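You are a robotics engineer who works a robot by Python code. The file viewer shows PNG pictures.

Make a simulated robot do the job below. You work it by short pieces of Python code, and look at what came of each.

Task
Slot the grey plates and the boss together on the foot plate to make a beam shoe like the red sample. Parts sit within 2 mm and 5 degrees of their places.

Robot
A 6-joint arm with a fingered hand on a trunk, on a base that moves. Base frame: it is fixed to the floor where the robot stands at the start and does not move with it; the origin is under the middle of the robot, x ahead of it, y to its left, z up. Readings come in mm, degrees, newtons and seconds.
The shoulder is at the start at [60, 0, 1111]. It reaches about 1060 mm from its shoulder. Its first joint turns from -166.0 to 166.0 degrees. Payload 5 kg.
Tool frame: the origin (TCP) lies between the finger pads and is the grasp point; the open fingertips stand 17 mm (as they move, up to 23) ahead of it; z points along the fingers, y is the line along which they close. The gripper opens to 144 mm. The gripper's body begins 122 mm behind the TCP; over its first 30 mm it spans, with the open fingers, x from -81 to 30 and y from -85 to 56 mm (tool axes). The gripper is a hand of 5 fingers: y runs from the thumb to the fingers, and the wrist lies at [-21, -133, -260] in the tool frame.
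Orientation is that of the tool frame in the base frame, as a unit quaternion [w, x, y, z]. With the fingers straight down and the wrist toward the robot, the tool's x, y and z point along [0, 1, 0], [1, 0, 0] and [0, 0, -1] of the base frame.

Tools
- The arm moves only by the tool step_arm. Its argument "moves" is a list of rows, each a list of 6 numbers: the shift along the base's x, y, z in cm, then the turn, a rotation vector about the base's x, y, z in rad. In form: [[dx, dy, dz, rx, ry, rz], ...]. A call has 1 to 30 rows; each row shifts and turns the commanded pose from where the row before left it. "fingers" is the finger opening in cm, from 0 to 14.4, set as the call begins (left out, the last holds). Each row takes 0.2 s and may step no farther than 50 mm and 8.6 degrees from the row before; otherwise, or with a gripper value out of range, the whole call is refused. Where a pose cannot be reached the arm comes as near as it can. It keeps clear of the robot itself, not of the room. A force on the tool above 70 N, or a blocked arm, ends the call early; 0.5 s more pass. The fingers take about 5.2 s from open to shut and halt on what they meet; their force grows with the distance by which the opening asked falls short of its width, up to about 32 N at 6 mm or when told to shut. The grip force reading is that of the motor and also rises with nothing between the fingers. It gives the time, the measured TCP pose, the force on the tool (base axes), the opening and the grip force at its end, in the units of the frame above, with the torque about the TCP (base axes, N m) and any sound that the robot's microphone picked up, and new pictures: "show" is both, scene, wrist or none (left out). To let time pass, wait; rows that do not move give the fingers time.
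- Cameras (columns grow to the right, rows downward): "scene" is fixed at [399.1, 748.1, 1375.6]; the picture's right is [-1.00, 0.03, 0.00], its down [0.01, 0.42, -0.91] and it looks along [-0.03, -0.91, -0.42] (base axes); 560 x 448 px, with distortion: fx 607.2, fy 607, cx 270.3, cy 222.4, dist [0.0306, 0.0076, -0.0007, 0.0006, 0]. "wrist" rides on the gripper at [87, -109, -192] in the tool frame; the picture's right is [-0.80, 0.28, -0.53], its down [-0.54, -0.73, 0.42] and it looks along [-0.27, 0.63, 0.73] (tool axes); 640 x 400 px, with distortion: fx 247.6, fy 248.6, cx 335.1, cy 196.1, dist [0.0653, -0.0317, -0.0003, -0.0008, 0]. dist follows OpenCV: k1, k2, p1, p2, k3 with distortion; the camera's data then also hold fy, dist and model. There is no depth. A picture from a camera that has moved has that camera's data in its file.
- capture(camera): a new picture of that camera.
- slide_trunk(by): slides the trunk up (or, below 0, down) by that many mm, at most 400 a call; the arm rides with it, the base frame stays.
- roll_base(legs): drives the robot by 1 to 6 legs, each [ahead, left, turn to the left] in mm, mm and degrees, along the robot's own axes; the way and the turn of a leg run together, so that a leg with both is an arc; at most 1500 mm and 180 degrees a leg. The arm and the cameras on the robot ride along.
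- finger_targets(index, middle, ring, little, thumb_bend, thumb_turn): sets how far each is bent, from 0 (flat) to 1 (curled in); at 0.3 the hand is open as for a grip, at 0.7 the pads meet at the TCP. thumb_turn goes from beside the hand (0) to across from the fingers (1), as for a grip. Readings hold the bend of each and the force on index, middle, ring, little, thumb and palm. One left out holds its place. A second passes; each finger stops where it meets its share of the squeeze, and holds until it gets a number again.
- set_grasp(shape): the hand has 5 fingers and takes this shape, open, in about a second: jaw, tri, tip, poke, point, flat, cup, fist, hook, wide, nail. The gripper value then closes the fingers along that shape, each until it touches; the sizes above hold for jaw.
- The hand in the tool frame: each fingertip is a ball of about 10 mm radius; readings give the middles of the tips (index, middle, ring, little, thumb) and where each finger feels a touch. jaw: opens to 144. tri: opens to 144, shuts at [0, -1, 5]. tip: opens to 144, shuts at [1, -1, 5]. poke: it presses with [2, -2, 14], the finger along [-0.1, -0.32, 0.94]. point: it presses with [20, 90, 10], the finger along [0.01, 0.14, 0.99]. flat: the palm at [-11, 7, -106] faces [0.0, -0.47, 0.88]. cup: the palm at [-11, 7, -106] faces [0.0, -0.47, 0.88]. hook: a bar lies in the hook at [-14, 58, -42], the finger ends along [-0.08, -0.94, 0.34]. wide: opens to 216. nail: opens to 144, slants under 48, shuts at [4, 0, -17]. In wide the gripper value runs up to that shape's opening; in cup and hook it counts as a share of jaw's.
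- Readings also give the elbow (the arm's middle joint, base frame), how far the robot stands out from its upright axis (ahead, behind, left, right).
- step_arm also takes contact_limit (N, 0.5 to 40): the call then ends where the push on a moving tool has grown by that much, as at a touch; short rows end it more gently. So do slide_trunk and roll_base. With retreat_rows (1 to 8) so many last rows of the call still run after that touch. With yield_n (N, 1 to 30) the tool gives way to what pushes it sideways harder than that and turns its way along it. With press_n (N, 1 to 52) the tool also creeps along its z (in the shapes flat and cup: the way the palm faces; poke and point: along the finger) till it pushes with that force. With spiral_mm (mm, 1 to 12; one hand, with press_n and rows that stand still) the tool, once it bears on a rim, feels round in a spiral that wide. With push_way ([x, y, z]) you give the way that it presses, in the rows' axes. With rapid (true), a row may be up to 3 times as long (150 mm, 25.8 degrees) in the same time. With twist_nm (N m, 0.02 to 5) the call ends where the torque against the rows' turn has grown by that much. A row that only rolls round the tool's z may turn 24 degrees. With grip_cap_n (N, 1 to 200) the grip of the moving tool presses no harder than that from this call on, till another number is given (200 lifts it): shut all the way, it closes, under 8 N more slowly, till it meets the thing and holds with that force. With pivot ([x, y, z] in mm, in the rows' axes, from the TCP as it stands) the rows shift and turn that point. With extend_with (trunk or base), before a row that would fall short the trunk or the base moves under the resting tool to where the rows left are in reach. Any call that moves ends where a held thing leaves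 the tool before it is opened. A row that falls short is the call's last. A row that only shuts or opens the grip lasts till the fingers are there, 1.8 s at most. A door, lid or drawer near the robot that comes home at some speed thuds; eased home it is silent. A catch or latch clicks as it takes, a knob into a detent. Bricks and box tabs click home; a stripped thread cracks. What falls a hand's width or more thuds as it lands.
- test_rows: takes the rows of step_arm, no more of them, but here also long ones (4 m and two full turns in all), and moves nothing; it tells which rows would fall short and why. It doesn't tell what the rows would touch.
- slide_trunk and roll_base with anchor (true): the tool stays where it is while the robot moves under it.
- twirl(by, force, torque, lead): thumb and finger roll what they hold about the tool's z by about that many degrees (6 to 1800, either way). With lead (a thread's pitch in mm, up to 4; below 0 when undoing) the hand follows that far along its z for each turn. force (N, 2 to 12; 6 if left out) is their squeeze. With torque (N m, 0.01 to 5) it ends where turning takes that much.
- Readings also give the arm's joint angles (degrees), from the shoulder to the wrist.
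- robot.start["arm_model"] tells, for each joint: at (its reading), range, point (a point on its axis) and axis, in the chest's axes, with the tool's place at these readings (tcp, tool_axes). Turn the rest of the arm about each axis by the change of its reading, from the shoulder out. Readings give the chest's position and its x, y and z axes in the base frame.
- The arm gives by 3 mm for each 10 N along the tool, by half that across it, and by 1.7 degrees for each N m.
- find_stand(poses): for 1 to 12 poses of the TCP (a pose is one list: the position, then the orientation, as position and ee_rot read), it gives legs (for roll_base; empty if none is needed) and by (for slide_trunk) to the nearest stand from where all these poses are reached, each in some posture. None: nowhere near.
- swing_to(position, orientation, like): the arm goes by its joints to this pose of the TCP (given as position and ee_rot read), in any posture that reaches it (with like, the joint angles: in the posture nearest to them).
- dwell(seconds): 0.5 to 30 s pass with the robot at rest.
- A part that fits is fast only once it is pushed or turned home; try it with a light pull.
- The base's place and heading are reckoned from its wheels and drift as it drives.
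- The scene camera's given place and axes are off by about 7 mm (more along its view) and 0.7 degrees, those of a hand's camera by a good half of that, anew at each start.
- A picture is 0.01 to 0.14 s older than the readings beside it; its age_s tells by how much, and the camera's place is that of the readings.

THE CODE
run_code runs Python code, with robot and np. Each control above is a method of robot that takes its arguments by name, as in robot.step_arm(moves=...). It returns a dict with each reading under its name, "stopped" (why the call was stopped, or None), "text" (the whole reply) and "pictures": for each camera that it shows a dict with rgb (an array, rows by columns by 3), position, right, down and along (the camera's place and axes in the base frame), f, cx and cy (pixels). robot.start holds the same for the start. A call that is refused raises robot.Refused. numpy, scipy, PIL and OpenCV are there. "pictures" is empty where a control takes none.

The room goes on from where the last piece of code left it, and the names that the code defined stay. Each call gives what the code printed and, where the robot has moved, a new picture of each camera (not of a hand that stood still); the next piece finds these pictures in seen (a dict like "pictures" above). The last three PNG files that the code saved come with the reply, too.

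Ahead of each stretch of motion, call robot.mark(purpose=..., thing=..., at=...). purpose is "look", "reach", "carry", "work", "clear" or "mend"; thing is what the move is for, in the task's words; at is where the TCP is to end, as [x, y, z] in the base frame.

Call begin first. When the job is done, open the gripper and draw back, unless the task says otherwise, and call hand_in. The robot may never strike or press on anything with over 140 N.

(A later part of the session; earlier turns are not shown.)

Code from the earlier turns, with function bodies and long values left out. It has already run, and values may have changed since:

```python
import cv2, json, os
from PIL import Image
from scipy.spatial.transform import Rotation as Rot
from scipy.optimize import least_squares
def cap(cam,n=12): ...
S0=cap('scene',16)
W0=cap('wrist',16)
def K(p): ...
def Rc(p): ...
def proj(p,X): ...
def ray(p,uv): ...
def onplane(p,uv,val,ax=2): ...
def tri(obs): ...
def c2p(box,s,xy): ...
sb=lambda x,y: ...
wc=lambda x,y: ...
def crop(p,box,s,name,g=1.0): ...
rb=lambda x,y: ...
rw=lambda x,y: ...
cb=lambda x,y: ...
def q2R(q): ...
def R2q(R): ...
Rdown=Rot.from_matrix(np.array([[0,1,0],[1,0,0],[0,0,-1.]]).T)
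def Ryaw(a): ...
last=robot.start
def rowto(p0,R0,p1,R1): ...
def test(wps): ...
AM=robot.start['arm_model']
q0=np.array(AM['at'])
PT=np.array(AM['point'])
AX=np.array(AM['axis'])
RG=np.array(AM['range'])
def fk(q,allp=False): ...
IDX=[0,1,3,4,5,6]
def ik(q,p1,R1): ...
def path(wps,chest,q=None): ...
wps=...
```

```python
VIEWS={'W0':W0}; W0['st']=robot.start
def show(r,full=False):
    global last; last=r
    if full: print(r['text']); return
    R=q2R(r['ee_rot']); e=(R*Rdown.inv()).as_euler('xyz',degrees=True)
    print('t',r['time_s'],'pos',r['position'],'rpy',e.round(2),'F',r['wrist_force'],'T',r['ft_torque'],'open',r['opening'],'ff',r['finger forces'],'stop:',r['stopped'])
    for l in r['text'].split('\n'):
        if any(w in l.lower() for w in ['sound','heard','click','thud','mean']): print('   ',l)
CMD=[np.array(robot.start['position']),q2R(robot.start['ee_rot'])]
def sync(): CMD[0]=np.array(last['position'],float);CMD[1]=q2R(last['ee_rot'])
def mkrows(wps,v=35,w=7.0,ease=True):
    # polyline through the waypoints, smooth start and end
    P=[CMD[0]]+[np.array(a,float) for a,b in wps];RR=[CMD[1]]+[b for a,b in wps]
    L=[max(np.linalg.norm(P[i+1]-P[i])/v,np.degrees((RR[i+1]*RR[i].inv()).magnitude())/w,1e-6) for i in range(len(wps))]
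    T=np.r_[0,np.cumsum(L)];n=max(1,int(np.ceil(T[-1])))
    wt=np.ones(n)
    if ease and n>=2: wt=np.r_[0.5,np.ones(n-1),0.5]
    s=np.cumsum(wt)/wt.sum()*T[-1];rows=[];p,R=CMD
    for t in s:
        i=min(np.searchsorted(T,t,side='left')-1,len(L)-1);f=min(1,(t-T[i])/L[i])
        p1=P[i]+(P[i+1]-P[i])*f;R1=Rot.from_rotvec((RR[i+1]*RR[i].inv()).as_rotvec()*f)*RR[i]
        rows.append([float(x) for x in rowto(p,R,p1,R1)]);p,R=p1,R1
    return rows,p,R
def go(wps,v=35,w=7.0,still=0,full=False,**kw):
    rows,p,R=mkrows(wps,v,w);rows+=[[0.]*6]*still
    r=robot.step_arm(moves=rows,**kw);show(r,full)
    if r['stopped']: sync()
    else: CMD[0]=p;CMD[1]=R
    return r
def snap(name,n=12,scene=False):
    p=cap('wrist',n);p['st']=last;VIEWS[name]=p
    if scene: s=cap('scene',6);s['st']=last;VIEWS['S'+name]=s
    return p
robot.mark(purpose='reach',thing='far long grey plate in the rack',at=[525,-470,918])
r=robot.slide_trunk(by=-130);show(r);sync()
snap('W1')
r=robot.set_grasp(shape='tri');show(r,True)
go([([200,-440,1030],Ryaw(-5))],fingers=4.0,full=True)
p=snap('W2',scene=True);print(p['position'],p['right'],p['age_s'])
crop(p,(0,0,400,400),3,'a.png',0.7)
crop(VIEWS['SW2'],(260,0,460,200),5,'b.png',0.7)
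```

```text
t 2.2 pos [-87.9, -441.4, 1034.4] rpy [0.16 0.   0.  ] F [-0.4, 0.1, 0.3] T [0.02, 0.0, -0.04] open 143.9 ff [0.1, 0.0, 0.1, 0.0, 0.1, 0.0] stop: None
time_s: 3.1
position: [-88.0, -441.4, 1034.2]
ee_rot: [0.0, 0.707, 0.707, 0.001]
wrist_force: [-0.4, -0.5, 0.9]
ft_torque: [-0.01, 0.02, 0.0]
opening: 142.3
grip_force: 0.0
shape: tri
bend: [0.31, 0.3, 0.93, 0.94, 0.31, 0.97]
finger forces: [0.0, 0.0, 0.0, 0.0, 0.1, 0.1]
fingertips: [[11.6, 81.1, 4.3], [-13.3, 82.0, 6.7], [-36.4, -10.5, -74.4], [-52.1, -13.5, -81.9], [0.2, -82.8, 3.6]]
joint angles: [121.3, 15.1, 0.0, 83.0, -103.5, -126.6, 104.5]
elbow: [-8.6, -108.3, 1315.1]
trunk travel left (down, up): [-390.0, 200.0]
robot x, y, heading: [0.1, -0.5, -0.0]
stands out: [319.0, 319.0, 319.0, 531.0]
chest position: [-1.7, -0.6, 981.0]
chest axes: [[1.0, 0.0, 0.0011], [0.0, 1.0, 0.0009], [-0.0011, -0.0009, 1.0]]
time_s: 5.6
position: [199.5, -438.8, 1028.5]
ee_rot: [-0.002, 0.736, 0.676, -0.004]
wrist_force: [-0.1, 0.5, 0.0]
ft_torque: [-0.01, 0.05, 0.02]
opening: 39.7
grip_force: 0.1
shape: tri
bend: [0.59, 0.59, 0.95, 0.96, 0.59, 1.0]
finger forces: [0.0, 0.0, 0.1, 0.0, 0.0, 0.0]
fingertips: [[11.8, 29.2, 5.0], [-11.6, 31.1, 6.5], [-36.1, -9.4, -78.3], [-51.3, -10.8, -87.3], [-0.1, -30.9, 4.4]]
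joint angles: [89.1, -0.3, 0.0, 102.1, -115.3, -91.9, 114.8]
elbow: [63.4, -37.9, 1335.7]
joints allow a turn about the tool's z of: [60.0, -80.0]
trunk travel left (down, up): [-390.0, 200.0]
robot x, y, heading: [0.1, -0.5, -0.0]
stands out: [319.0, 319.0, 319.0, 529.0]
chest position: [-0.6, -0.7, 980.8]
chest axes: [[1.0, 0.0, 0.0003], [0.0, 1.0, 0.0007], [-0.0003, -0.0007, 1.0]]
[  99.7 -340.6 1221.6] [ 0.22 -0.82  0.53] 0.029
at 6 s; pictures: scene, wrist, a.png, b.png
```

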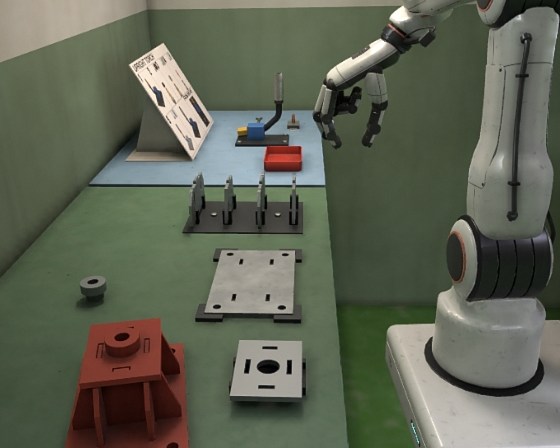

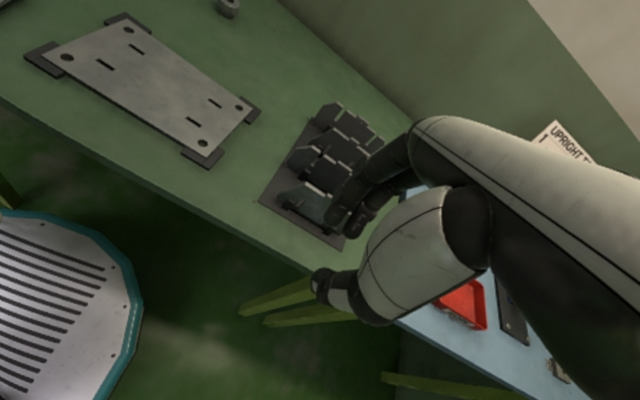

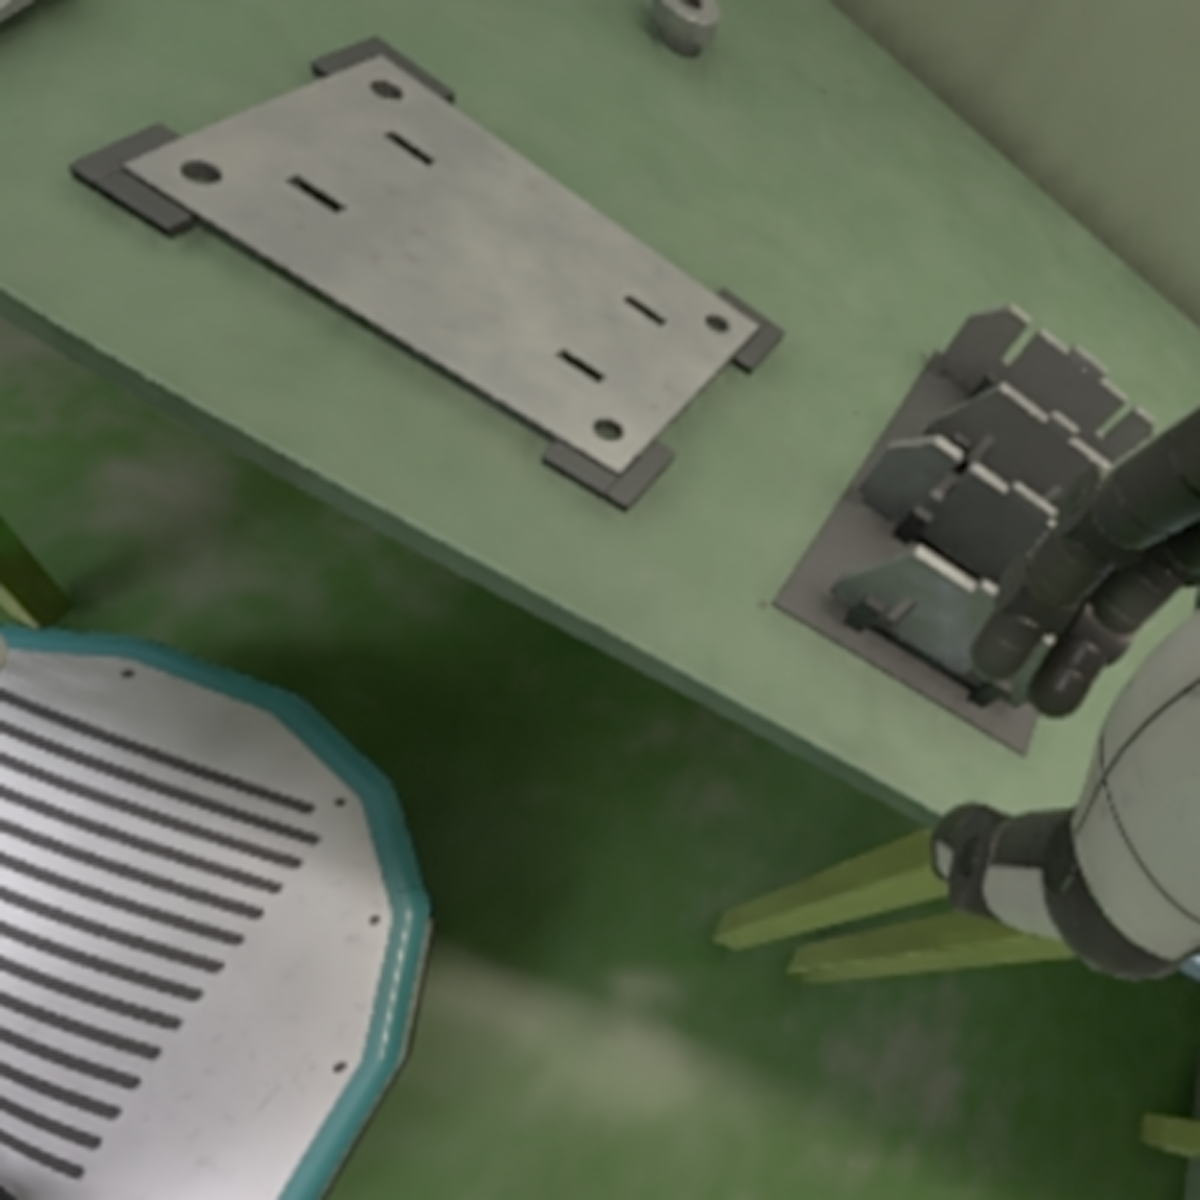

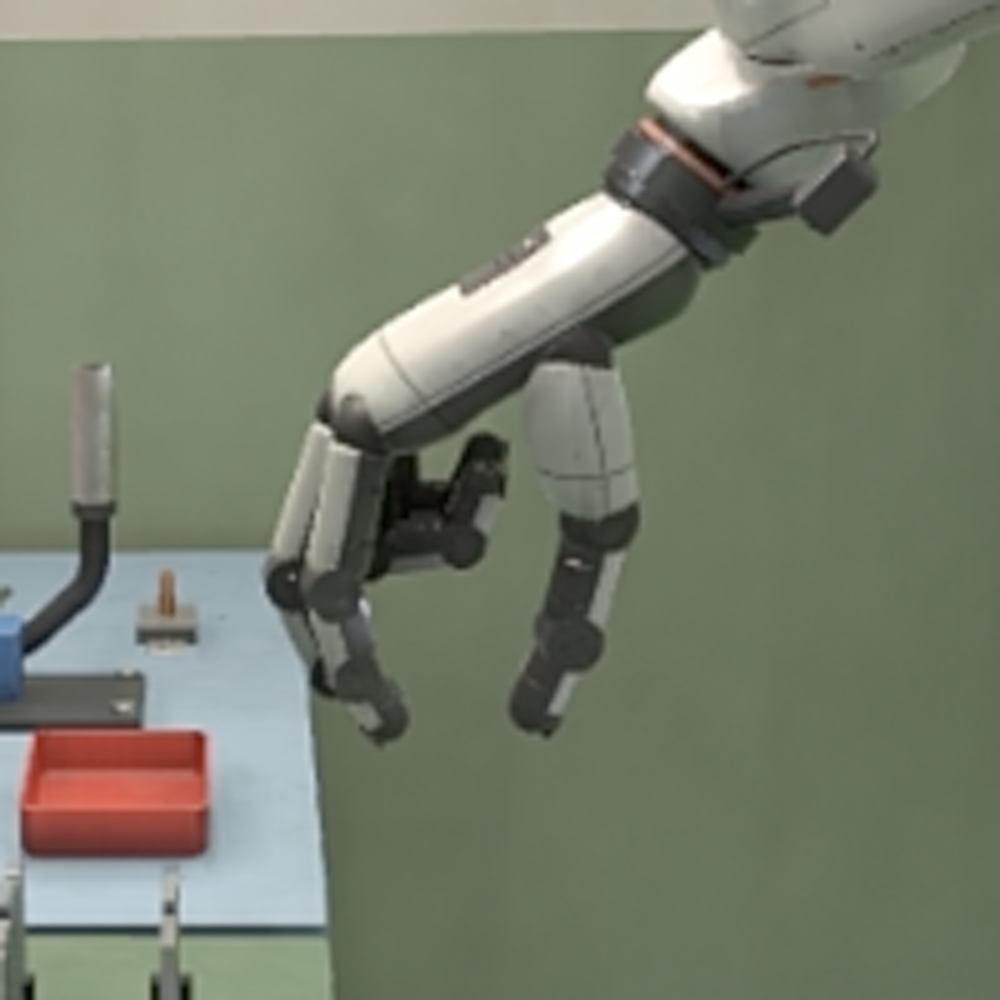

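```python
go([([365,-455,1008],Ryaw(-5))],fingers=3.0)
p=snap('W3',scene=True)
go([([520,-469,978],Ryaw(-5))])
p=snap('W4',scene=True)
print(last['fingertips'])
crop(VIEWS['W3'],(0,60,420,400),3,'a.png',0.7)
crop(VIEWS['W4'],(0,130,420,400),3,'b.png',0.7)
crop(VIEWS['SW4'],(150,80,320,240),6,'c.png',0.7)
```

```text
t 7.9 pos [364.0, -455.3, 1005.7] rpy [-0.17  0.15 -4.94] F [-0.3, 0.2, 0.2] T [0.0, 0.0, -0.01] open 28.3 ff [0.1, 0.0, 0.0, 0.0, 0.0, 0.1] stop: None
t 9.6 pos [522.5, -470.4, 977.9] rpy [-0.18  0.48 -4.94] F [-0.1, 0.9, -0.1] T [0.02, -0.01, 0.01] open 28.3 ff [0.0, 0.0, 0.0, 0.0, 0.0, 0.1] stop: None
[[11.9, 24.6, 5.9], [-11.6, 24.4, 6.3], [-35.4, -9.6, -78.6], [-52.1, -12.4, -87.2], [-0.2, -26.0, 4.0]]
at 10 s; pictures: scene, wrist, a.png, b.png, c.png
```

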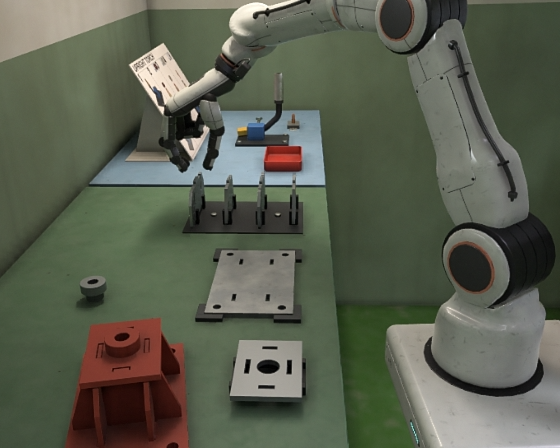

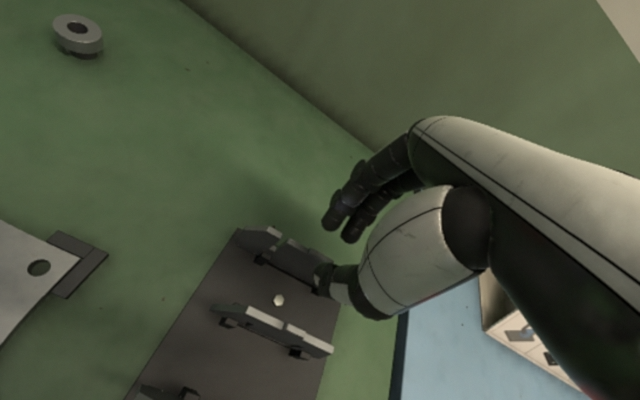

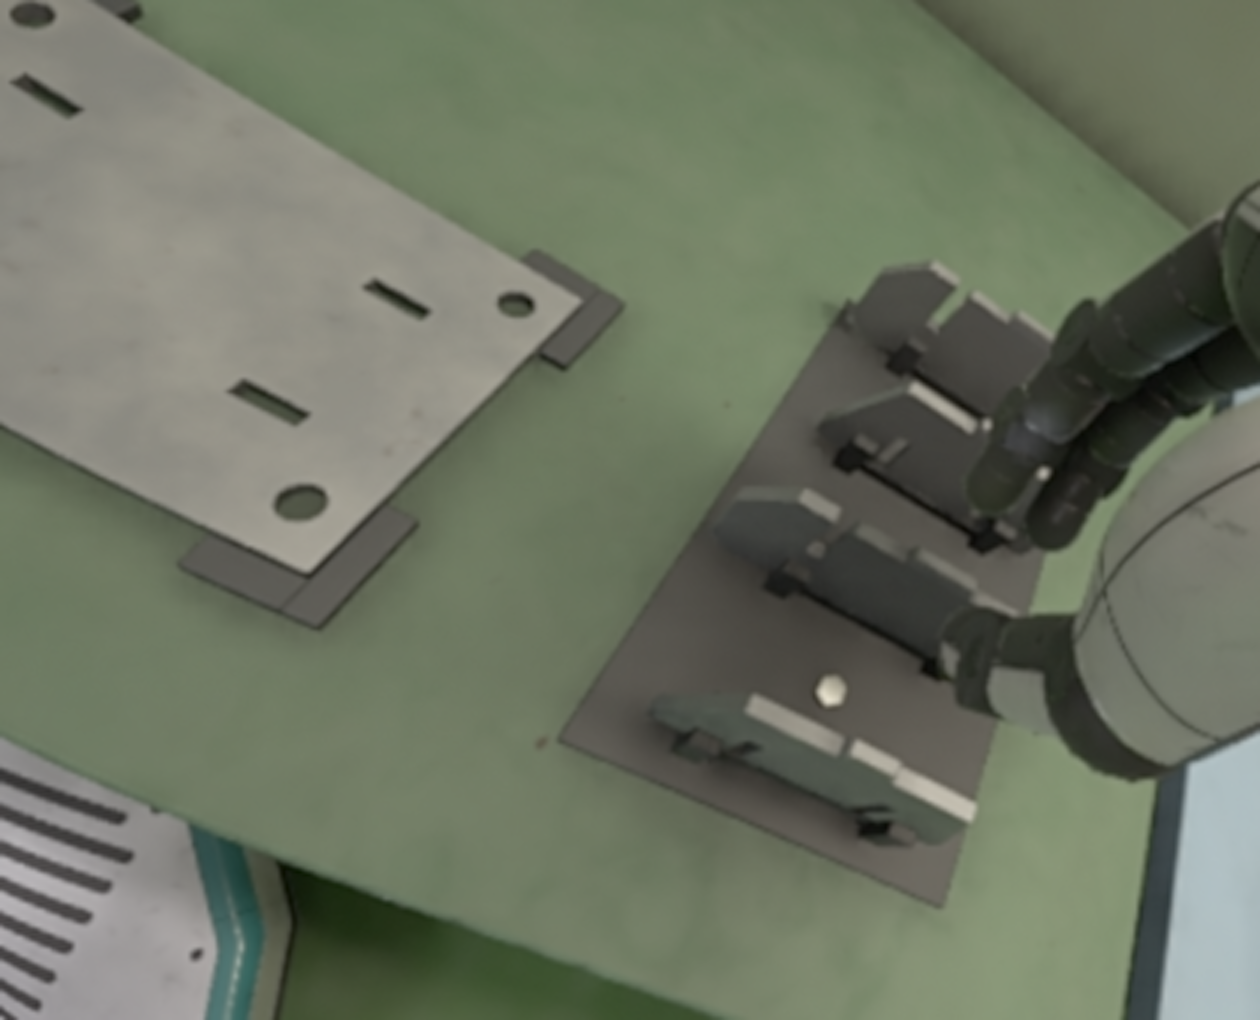

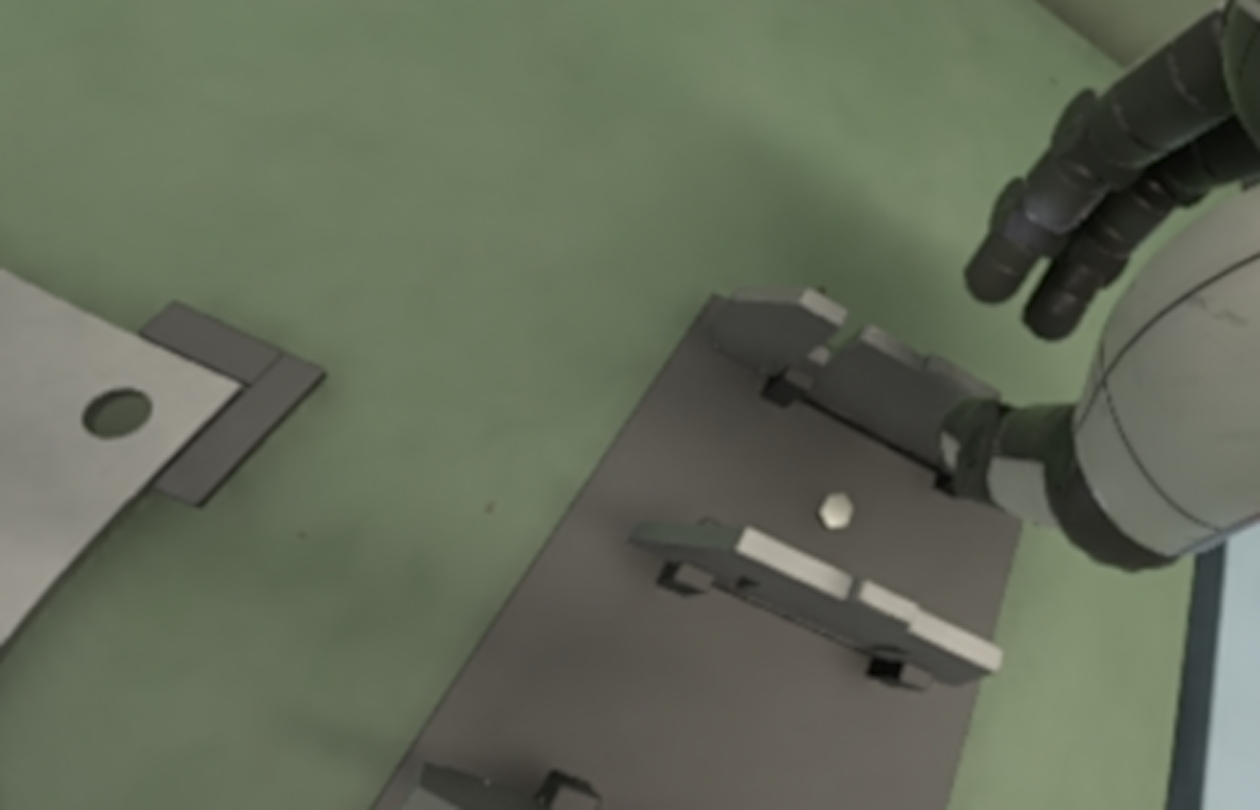

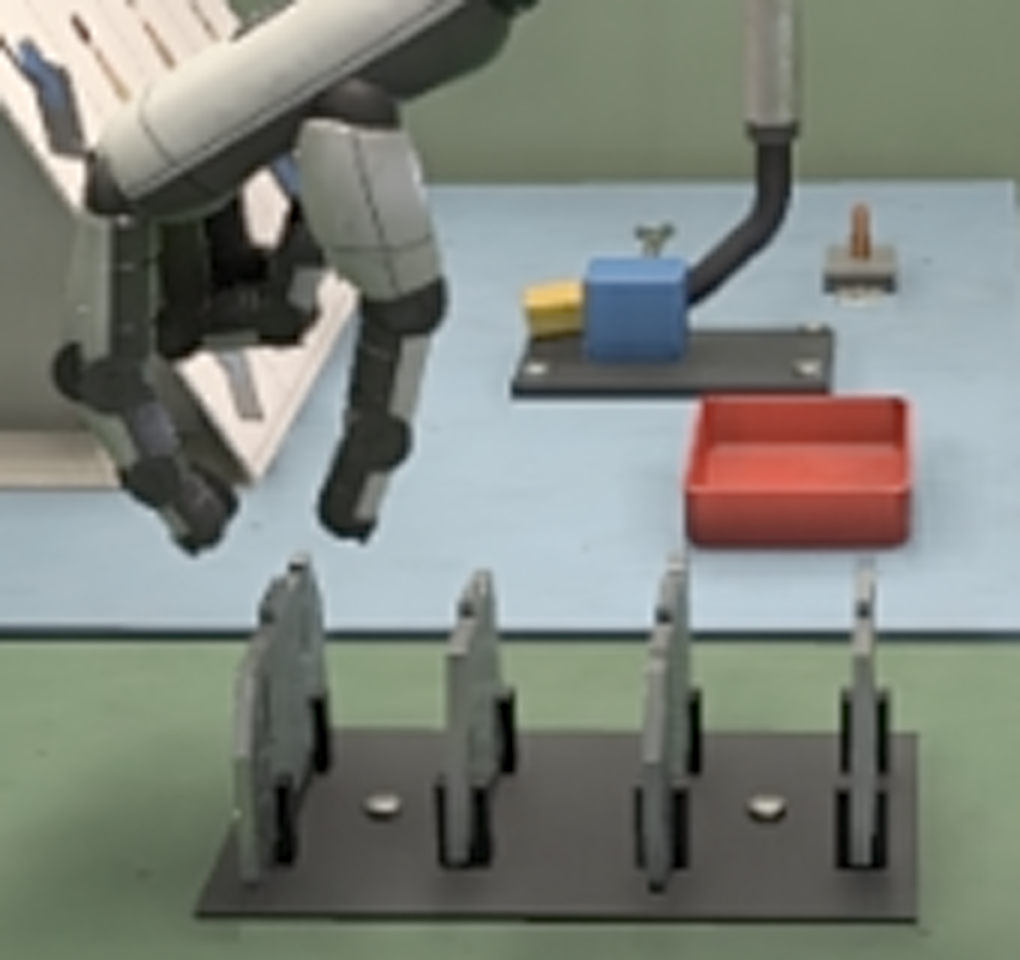

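```python
VIEWS['S0']=S0
w2=lambda x,y:c2p((0,0),3,(x,y));w3=lambda x,y:c2p((0,60),3,(x,y));w4=lambda x,y:c2p((0,130),3,(x,y))
# nominal hand-eye
for n in ['W0','W1','W2','W3','W4']:
    p=VIEWS[n];st=p['st'];Rt=q2R(st['ee_rot']).as_matrix()
    print(n,Rt.T@(p['position']-st['position']),(Rc(p)@Rt).round(4).tolist())
print(VIEWS['W4']['r'].keys())
crop(VIEWS['W2'],(265,90,395,245),8,'a.png',0.6)
crop(VIEWS['W3'],(205,135,365,355),6,'b.png',0.6)
crop(VIEWS['W4'],(200,195,380,370),7,'c.png',0.6)
```

```text
W0 [  87.07 -106.87 -192.53] [[-0.7954, 0.2836, -0.5356], [-0.5432, -0.7255, 0.4226], [-0.2687, 0.6271, 0.7311]]
W1 [  86.84 -109.8  -190.86] [[-0.7942, 0.2841, -0.5372], [-0.5447, -0.7247, 0.422], [-0.2694, 0.6277, 0.7303]]
W2 [  88.77 -109.38 -192.48] [[-0.7958, 0.2851, -0.5342], [-0.5431, -0.7261, 0.4216], [-0.2677, 0.6257, 0.7327]]
W3 [  88.19 -108.07 -193.47] [[-0.7964, 0.2839, -0.5341], [-0.5421, -0.7267, 0.422], [-0.2683, 0.6256, 0.7326]]
W4 [  86.94 -109.25 -191.47] [[-0.798, 0.2832, -0.532], [-0.5407, -0.7263, 0.4244], [-0.2662, 0.6263, 0.7327]]
dict_keys(['stopped', 'text', 'taken', 'pictures'])
at 10 s; pictures: a.png, b.png, c.png
```

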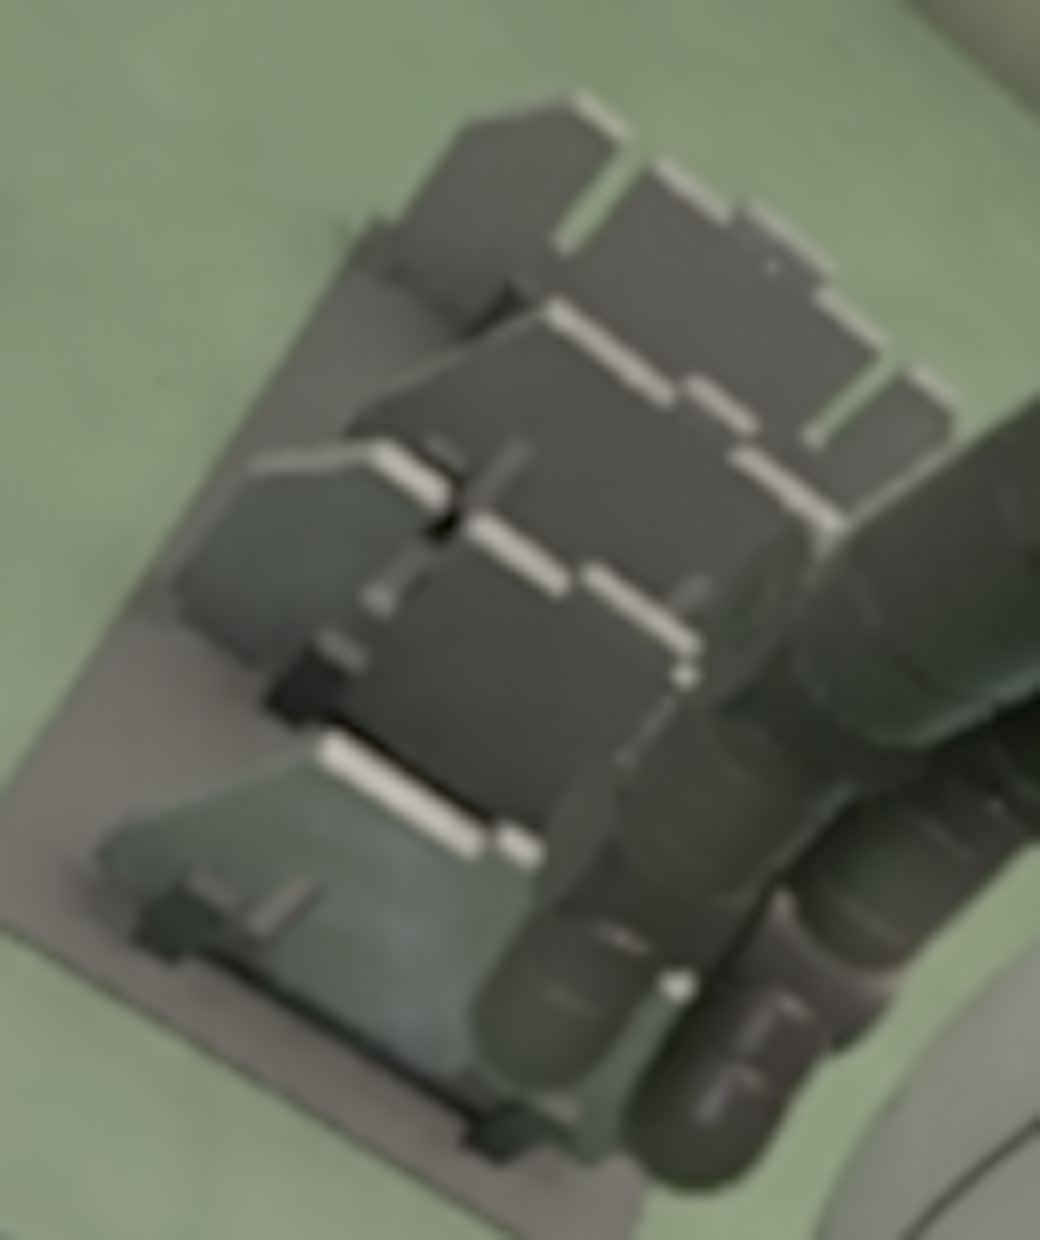

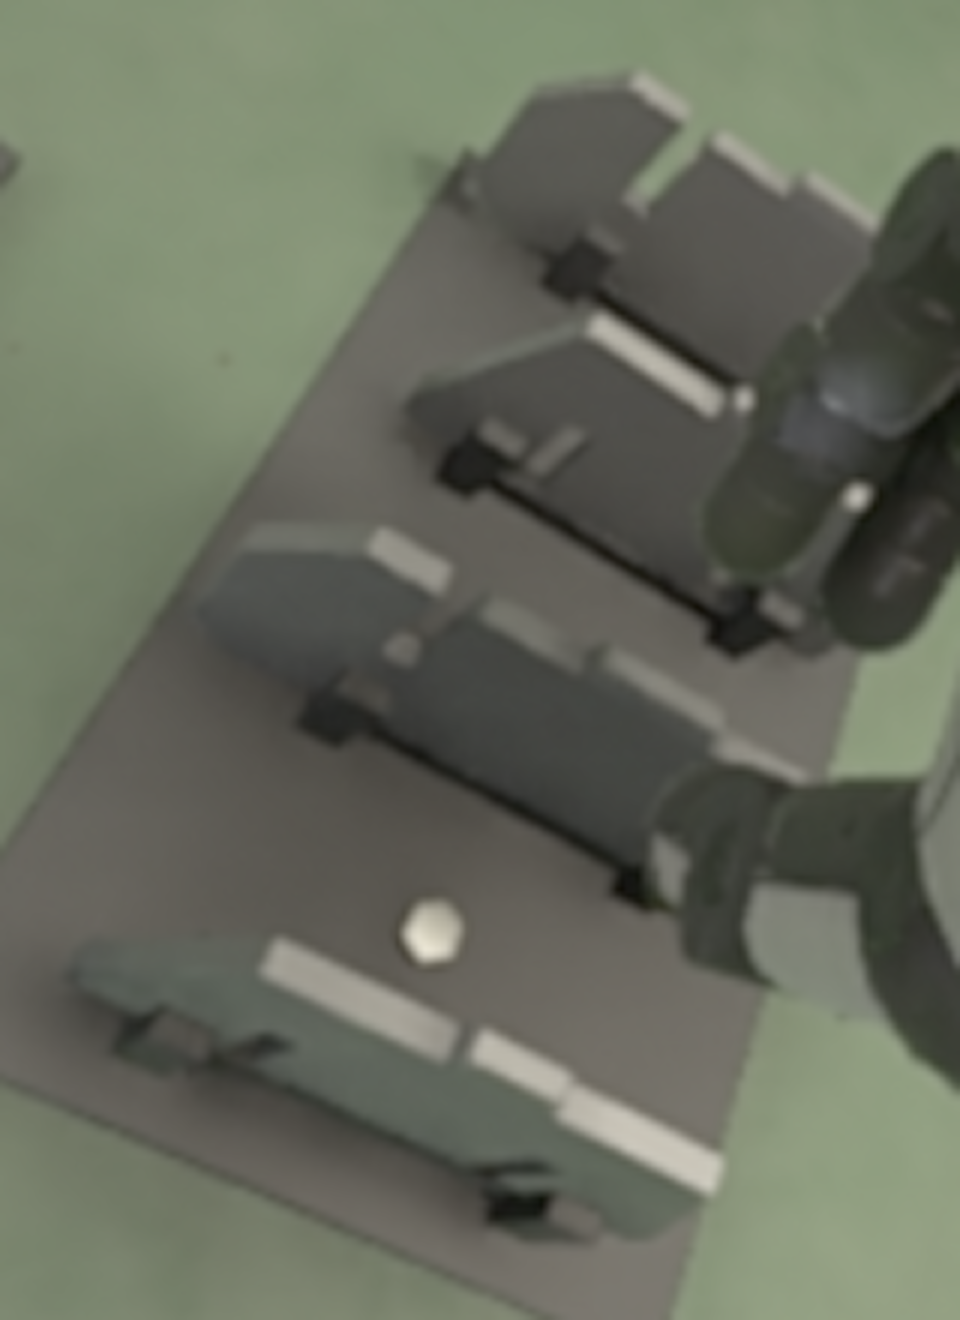

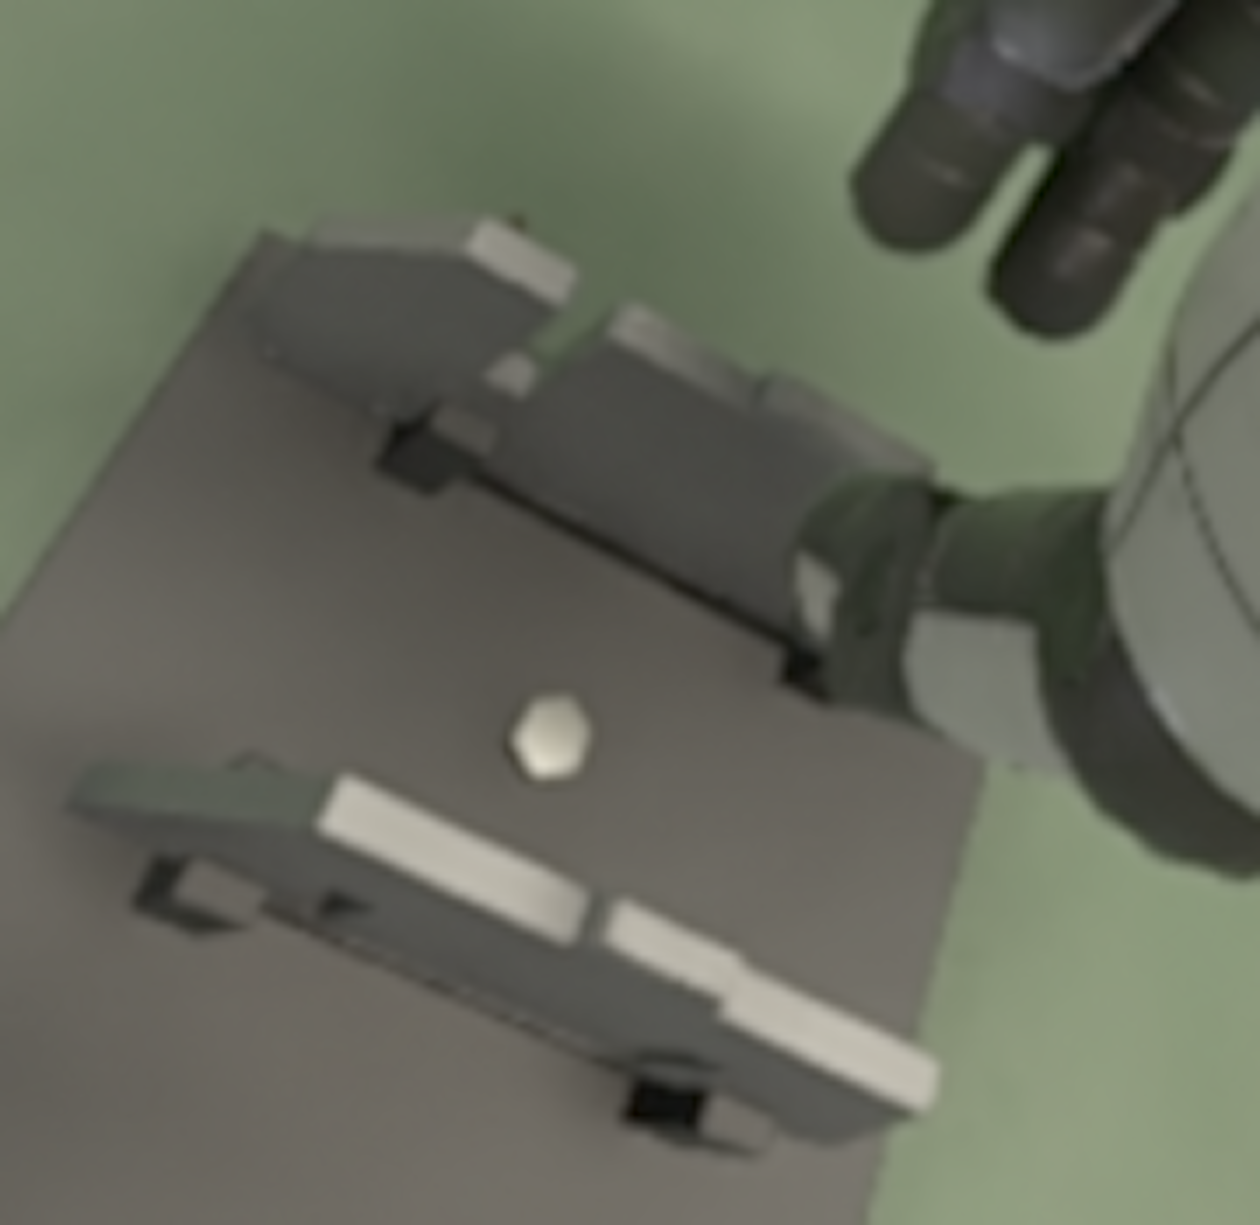

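```python
a2=lambda x,y:c2p((265,90),8,(x,y));a3=lambda x,y:c2p((205,135),6,(x,y));a4=lambda x,y:c2p((200,195),7,(x,y))
OBS={
'h1':dict(S0=sb(361,566),W0=wc(747,365),W2=w2(717,323),W3=w3(516,304),W4=w4(117,413)),
'h2':dict(S0=sb(691,568),W0=wc(673,429),W2=w2(608,429),W3=w3(300,502)),
'h3':dict(S0=sb(281,880),W0=wc(524,174),W2=w2(386,90),W3=w3(32,14)),
'h4':dict(S0=sb(670,885),W0=wc(420,222),W2=w2(201,172)),
's1':dict(S0=sb(427,610),W0=wc(697,350),W2=w2(645,310),W3=w3(397,299)),
's2':dict(S0=sb(610,611),W0=wc(655,383),W2=w2(581,366),W3=w3(269,402)),
's3':dict(S0=sb(384,824),W0=wc(541,217),W2=w2(410,148),W3=w3(46,95)),
's4':dict(S0=sb(586,825),W0=wc(488,244),W2=w2(317,194)),
'f1':dict(S0=sb(307,541),W2=w2(759,326),W3=w3(582,300),W4=w4(243,384)),
'f2':dict(S0=sb(751,543),W2=w2(622,472),W3=w3(308,574)),
'f3':dict(S0=sb(207,915),W2=w2(382,55)),
'f4':dict(S0=sb(739,921),W2=w2(123,164)),
'r1':dict(S0=rb(1150,608),W0=rw(112,632),W2=w2(774,602),W3=w3(558,739)),
'r2':dict(S0=rb(1153,336),W2=w2(1026,755),W3=w3(943,907)),
'r3':dict(S0=rb(68,602),W2=a2(378,213),W3=a3(468,148),W4=a4(266,230)),
'b1':dict(S0=rb(924,442),W3=a3(433,932)),
'b2':dict(S0=rb(349,440),W4=a4(551,737)),
'c1tab':dict(S0=rb(1072,125),W0=rw(545,600),W3=a3(521,1065)),
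'c2tab':dict(S0=rb(478,122),W0=rw(708,345),W2=a2(720,403),W4=a4(675,950)),
'w1tab':dict(S0=rb(775,122),W0=rw(630,465),W2=a2(640,610),W3=a3(662,688)),
'w2tab':dict(S0=rb(183,122),W0=rw(768,243),W2=a2(790,238),W4=a4(848,433)),
'w2a':dict(W2=a2(574,96),W3=a3(634,79),W4=a4(477,237)),
'w2b':dict(W2=a2(626,136),W3=a3(686,113),W4=a4(568,286)),
'w2c':dict(W2=a2(657,163),W3=a3(716,139),W4=a4(623,319)),
'w2s':dict(W2=a2(566,243),W3=a3(638,201),W4=a4(513,375)),
'w2e':dict(W2=a2(465,122),W3=a3(533,92),W4=a4(315,230)),
'c2a':dict(W2=a2(550,308),W3=a3(593,322),W4=a4(331,799)),
'c2z':dict(W2=a2(843,528),W4=a4(934,1090)),
'c2e':dict(W3=a3(422,390),W4=a4(92,783)),
'c1a':dict(W2=a2(322,745),W3=a3(270,955)),
'c1e':dict(W2=a2(112,835),W3=a3(88,955)),
}
def adj(p,d):  # d: shift (camera axes, mm), turn (camera axes, deg)
    q=dict(p);R=Rc(p);q['position']=p['position']+R.T@d[:3]
    R2=Rot.from_rotvec(np.radians(d[3:])).as_matrix().T@R
    q['right'],q['down'],q['along']=R2;return q
names=list(OBS);vs=['W0','W2','W3','W4']
X0=np.array([tri([(VIEWS[v],uv) for v,uv in OBS[n].items()])[0] for n in names])
def cams(x):
    c={'S0':adj(S0,x[:6])}
    for i,v in enumerate(vs): c[v]=adj(VIEWS[v],x[6:12]+x[12+6*i:18+6*i])
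    return c
nc=12+6*len(vs)
def res(x):
    c=cams(x);X=x[nc:].reshape(-1,3);r=[]
    for i,n in enumerate(names):
        for v,uv in OBS[n].items(): r+=list((proj(c[v],X[i])[0]-uv)/0.3)
    st=VIEWS['W4']['st'];Rt=q2R(st['ee_rot']);ft=Rt.apply(np.array(st['fingertips']))+st['position']
    r+=list((proj(c['W4'],ft[:2])-[a4(916,188),a4(1053,275)]).ravel()/1.2)
    r+=list(x[:6]/[5,5,8,.5,.5,.5])+list(x[6:12]/[2.5,2.5,4,.3,.3,.3])+list((x[12:nc].reshape(-1,6)/[.6,.6,.6,.1,.1,.1]).ravel())
    return np.array(r)
s=least_squares(res,np.r_[np.zeros(nc),X0.ravel()],loss='soft_l1');x=s.x
print(x[:nc].reshape(-1,6),np.sqrt(np.mean(s.fun**2)))
PX=dict(zip(names,x[nc:].reshape(-1,3)));C0=cams(x);XBA=x
for n in names: print(n,PX[n],[float(np.linalg.norm(proj(C0[v],PX[n])[0]-uv).round(1)) for v,uv in OBS[n].items()])
print(s.fun[-nc-4:-nc]*1.2)
```

```text
[[-0.53  0.33 -9.12  0.95 -0.17  0.6 ]
 [-0.98  1.11  1.26 -0.12 -0.3   0.18]
 [-0.18 -0.04 -0.01  0.03 -0.03 -0.03]
 [ 1.09 -0.02 -0.12 -0.02  0.02  0.1 ]
 [-0.16  0.14  0.58 -0.02  0.05 -0.02]
 [-0.27 -0.01 -0.29 -0.01 -0.09 -0.  ]] 0.5700793026590947
h1 [ 447.08 -269.33  864.88] [0.3, 0.1, 0.1, 0.1, 0.1]
h2 [ 343.11 -260.59  865.61] [0.1, 0.1, 0.1, 0.0]
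h3 [462.78 -84.34 864.15] [0.2, 0.1, 0.3, 0.0]
h4 [359.04 -75.82 864.58] [0.2, 0.1, 0.1]
s1 [ 425.43 -237.6   865.15] [0.1, 0.3, 0.1, 0.1]
s2 [ 369.54 -233.04  865.5 ] [0.1, 0.2, 0.3, 0.2]
s3 [ 436.32 -112.27  864.36] [0.1, 0.1, 0.0, 0.1]
s4 [ 380.53 -107.69  864.78] [0.1, 0.2, 0.2]
f1 [ 464.05 -287.95  864.73] [0.2, 0.1, 0.4, 0.1]
f2 [ 323.35 -276.71  866.21] [0.2, 0.7, 0.1]
f3 [482.15 -69.1  864.02] [0.3, 0.3]
f4 [342.38 -57.5  864.69] [0.1, 0.1]
r1 [ 301.18 -370.14  859.85] [0.1, 0.2, 0.0, 0.1]
r2 [ 287.23 -538.26  859.22] [0.4, 0.0, 0.1]
r3 [ 548.85 -391.03  859.01] [0.3, 0.2, 0.1, 0.1]
b1 [ 348.07 -458.28  864.89] [0.2, 0.1]
b2 [ 487.65 -469.67  864.25] [0.1, 0.0]
c1tab [ 313.61 -454.94  946.89] [0.2, 0.2, 0.1]
c2tab [ 453.14 -467.01  946.68] [0.2, 0.0, 0.4, 0.2]
w1tab [ 383.05 -460.4   946.78] [0.0, 0.0, 0.3, 0.2]
w2tab [ 522.25 -471.87  945.4 ] [0.5, 0.4, 0.8, 0.2]
w2a [ 527.88 -411.54  938.7 ] [0.2, 0.2, 0.3]
w2b [ 526.91 -426.34  939.12] [0.2, 0.1, 0.1]
w2c [ 526.44 -436.02  937.95] [0.4, 0.2, 0.2]
w2s [ 525.44 -431.57  904.24] [0.1, 0.2, 0.1]
w2e [ 529.66 -393.96  913.58] [0.1, 0.1, 0.0]
c2a [ 457.25 -423.37  938.56] [0.1, 0.1, 0.1]
c2z [ 448.88 -509.16  941.7 ] [0.8, 0.2]
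c2e [ 458.82 -404.75  878.25] [0.2, 0.1]
c1a [ 317.36 -411.62  939.4 ] [0.5, 0.2]
c1e [ 320.07 -393.78  875.46] [0.4, 0.2]
[ 0.44  0.25 -0.9  -0.09]
at 10 s; pictures: none, as the robot has not moved
```

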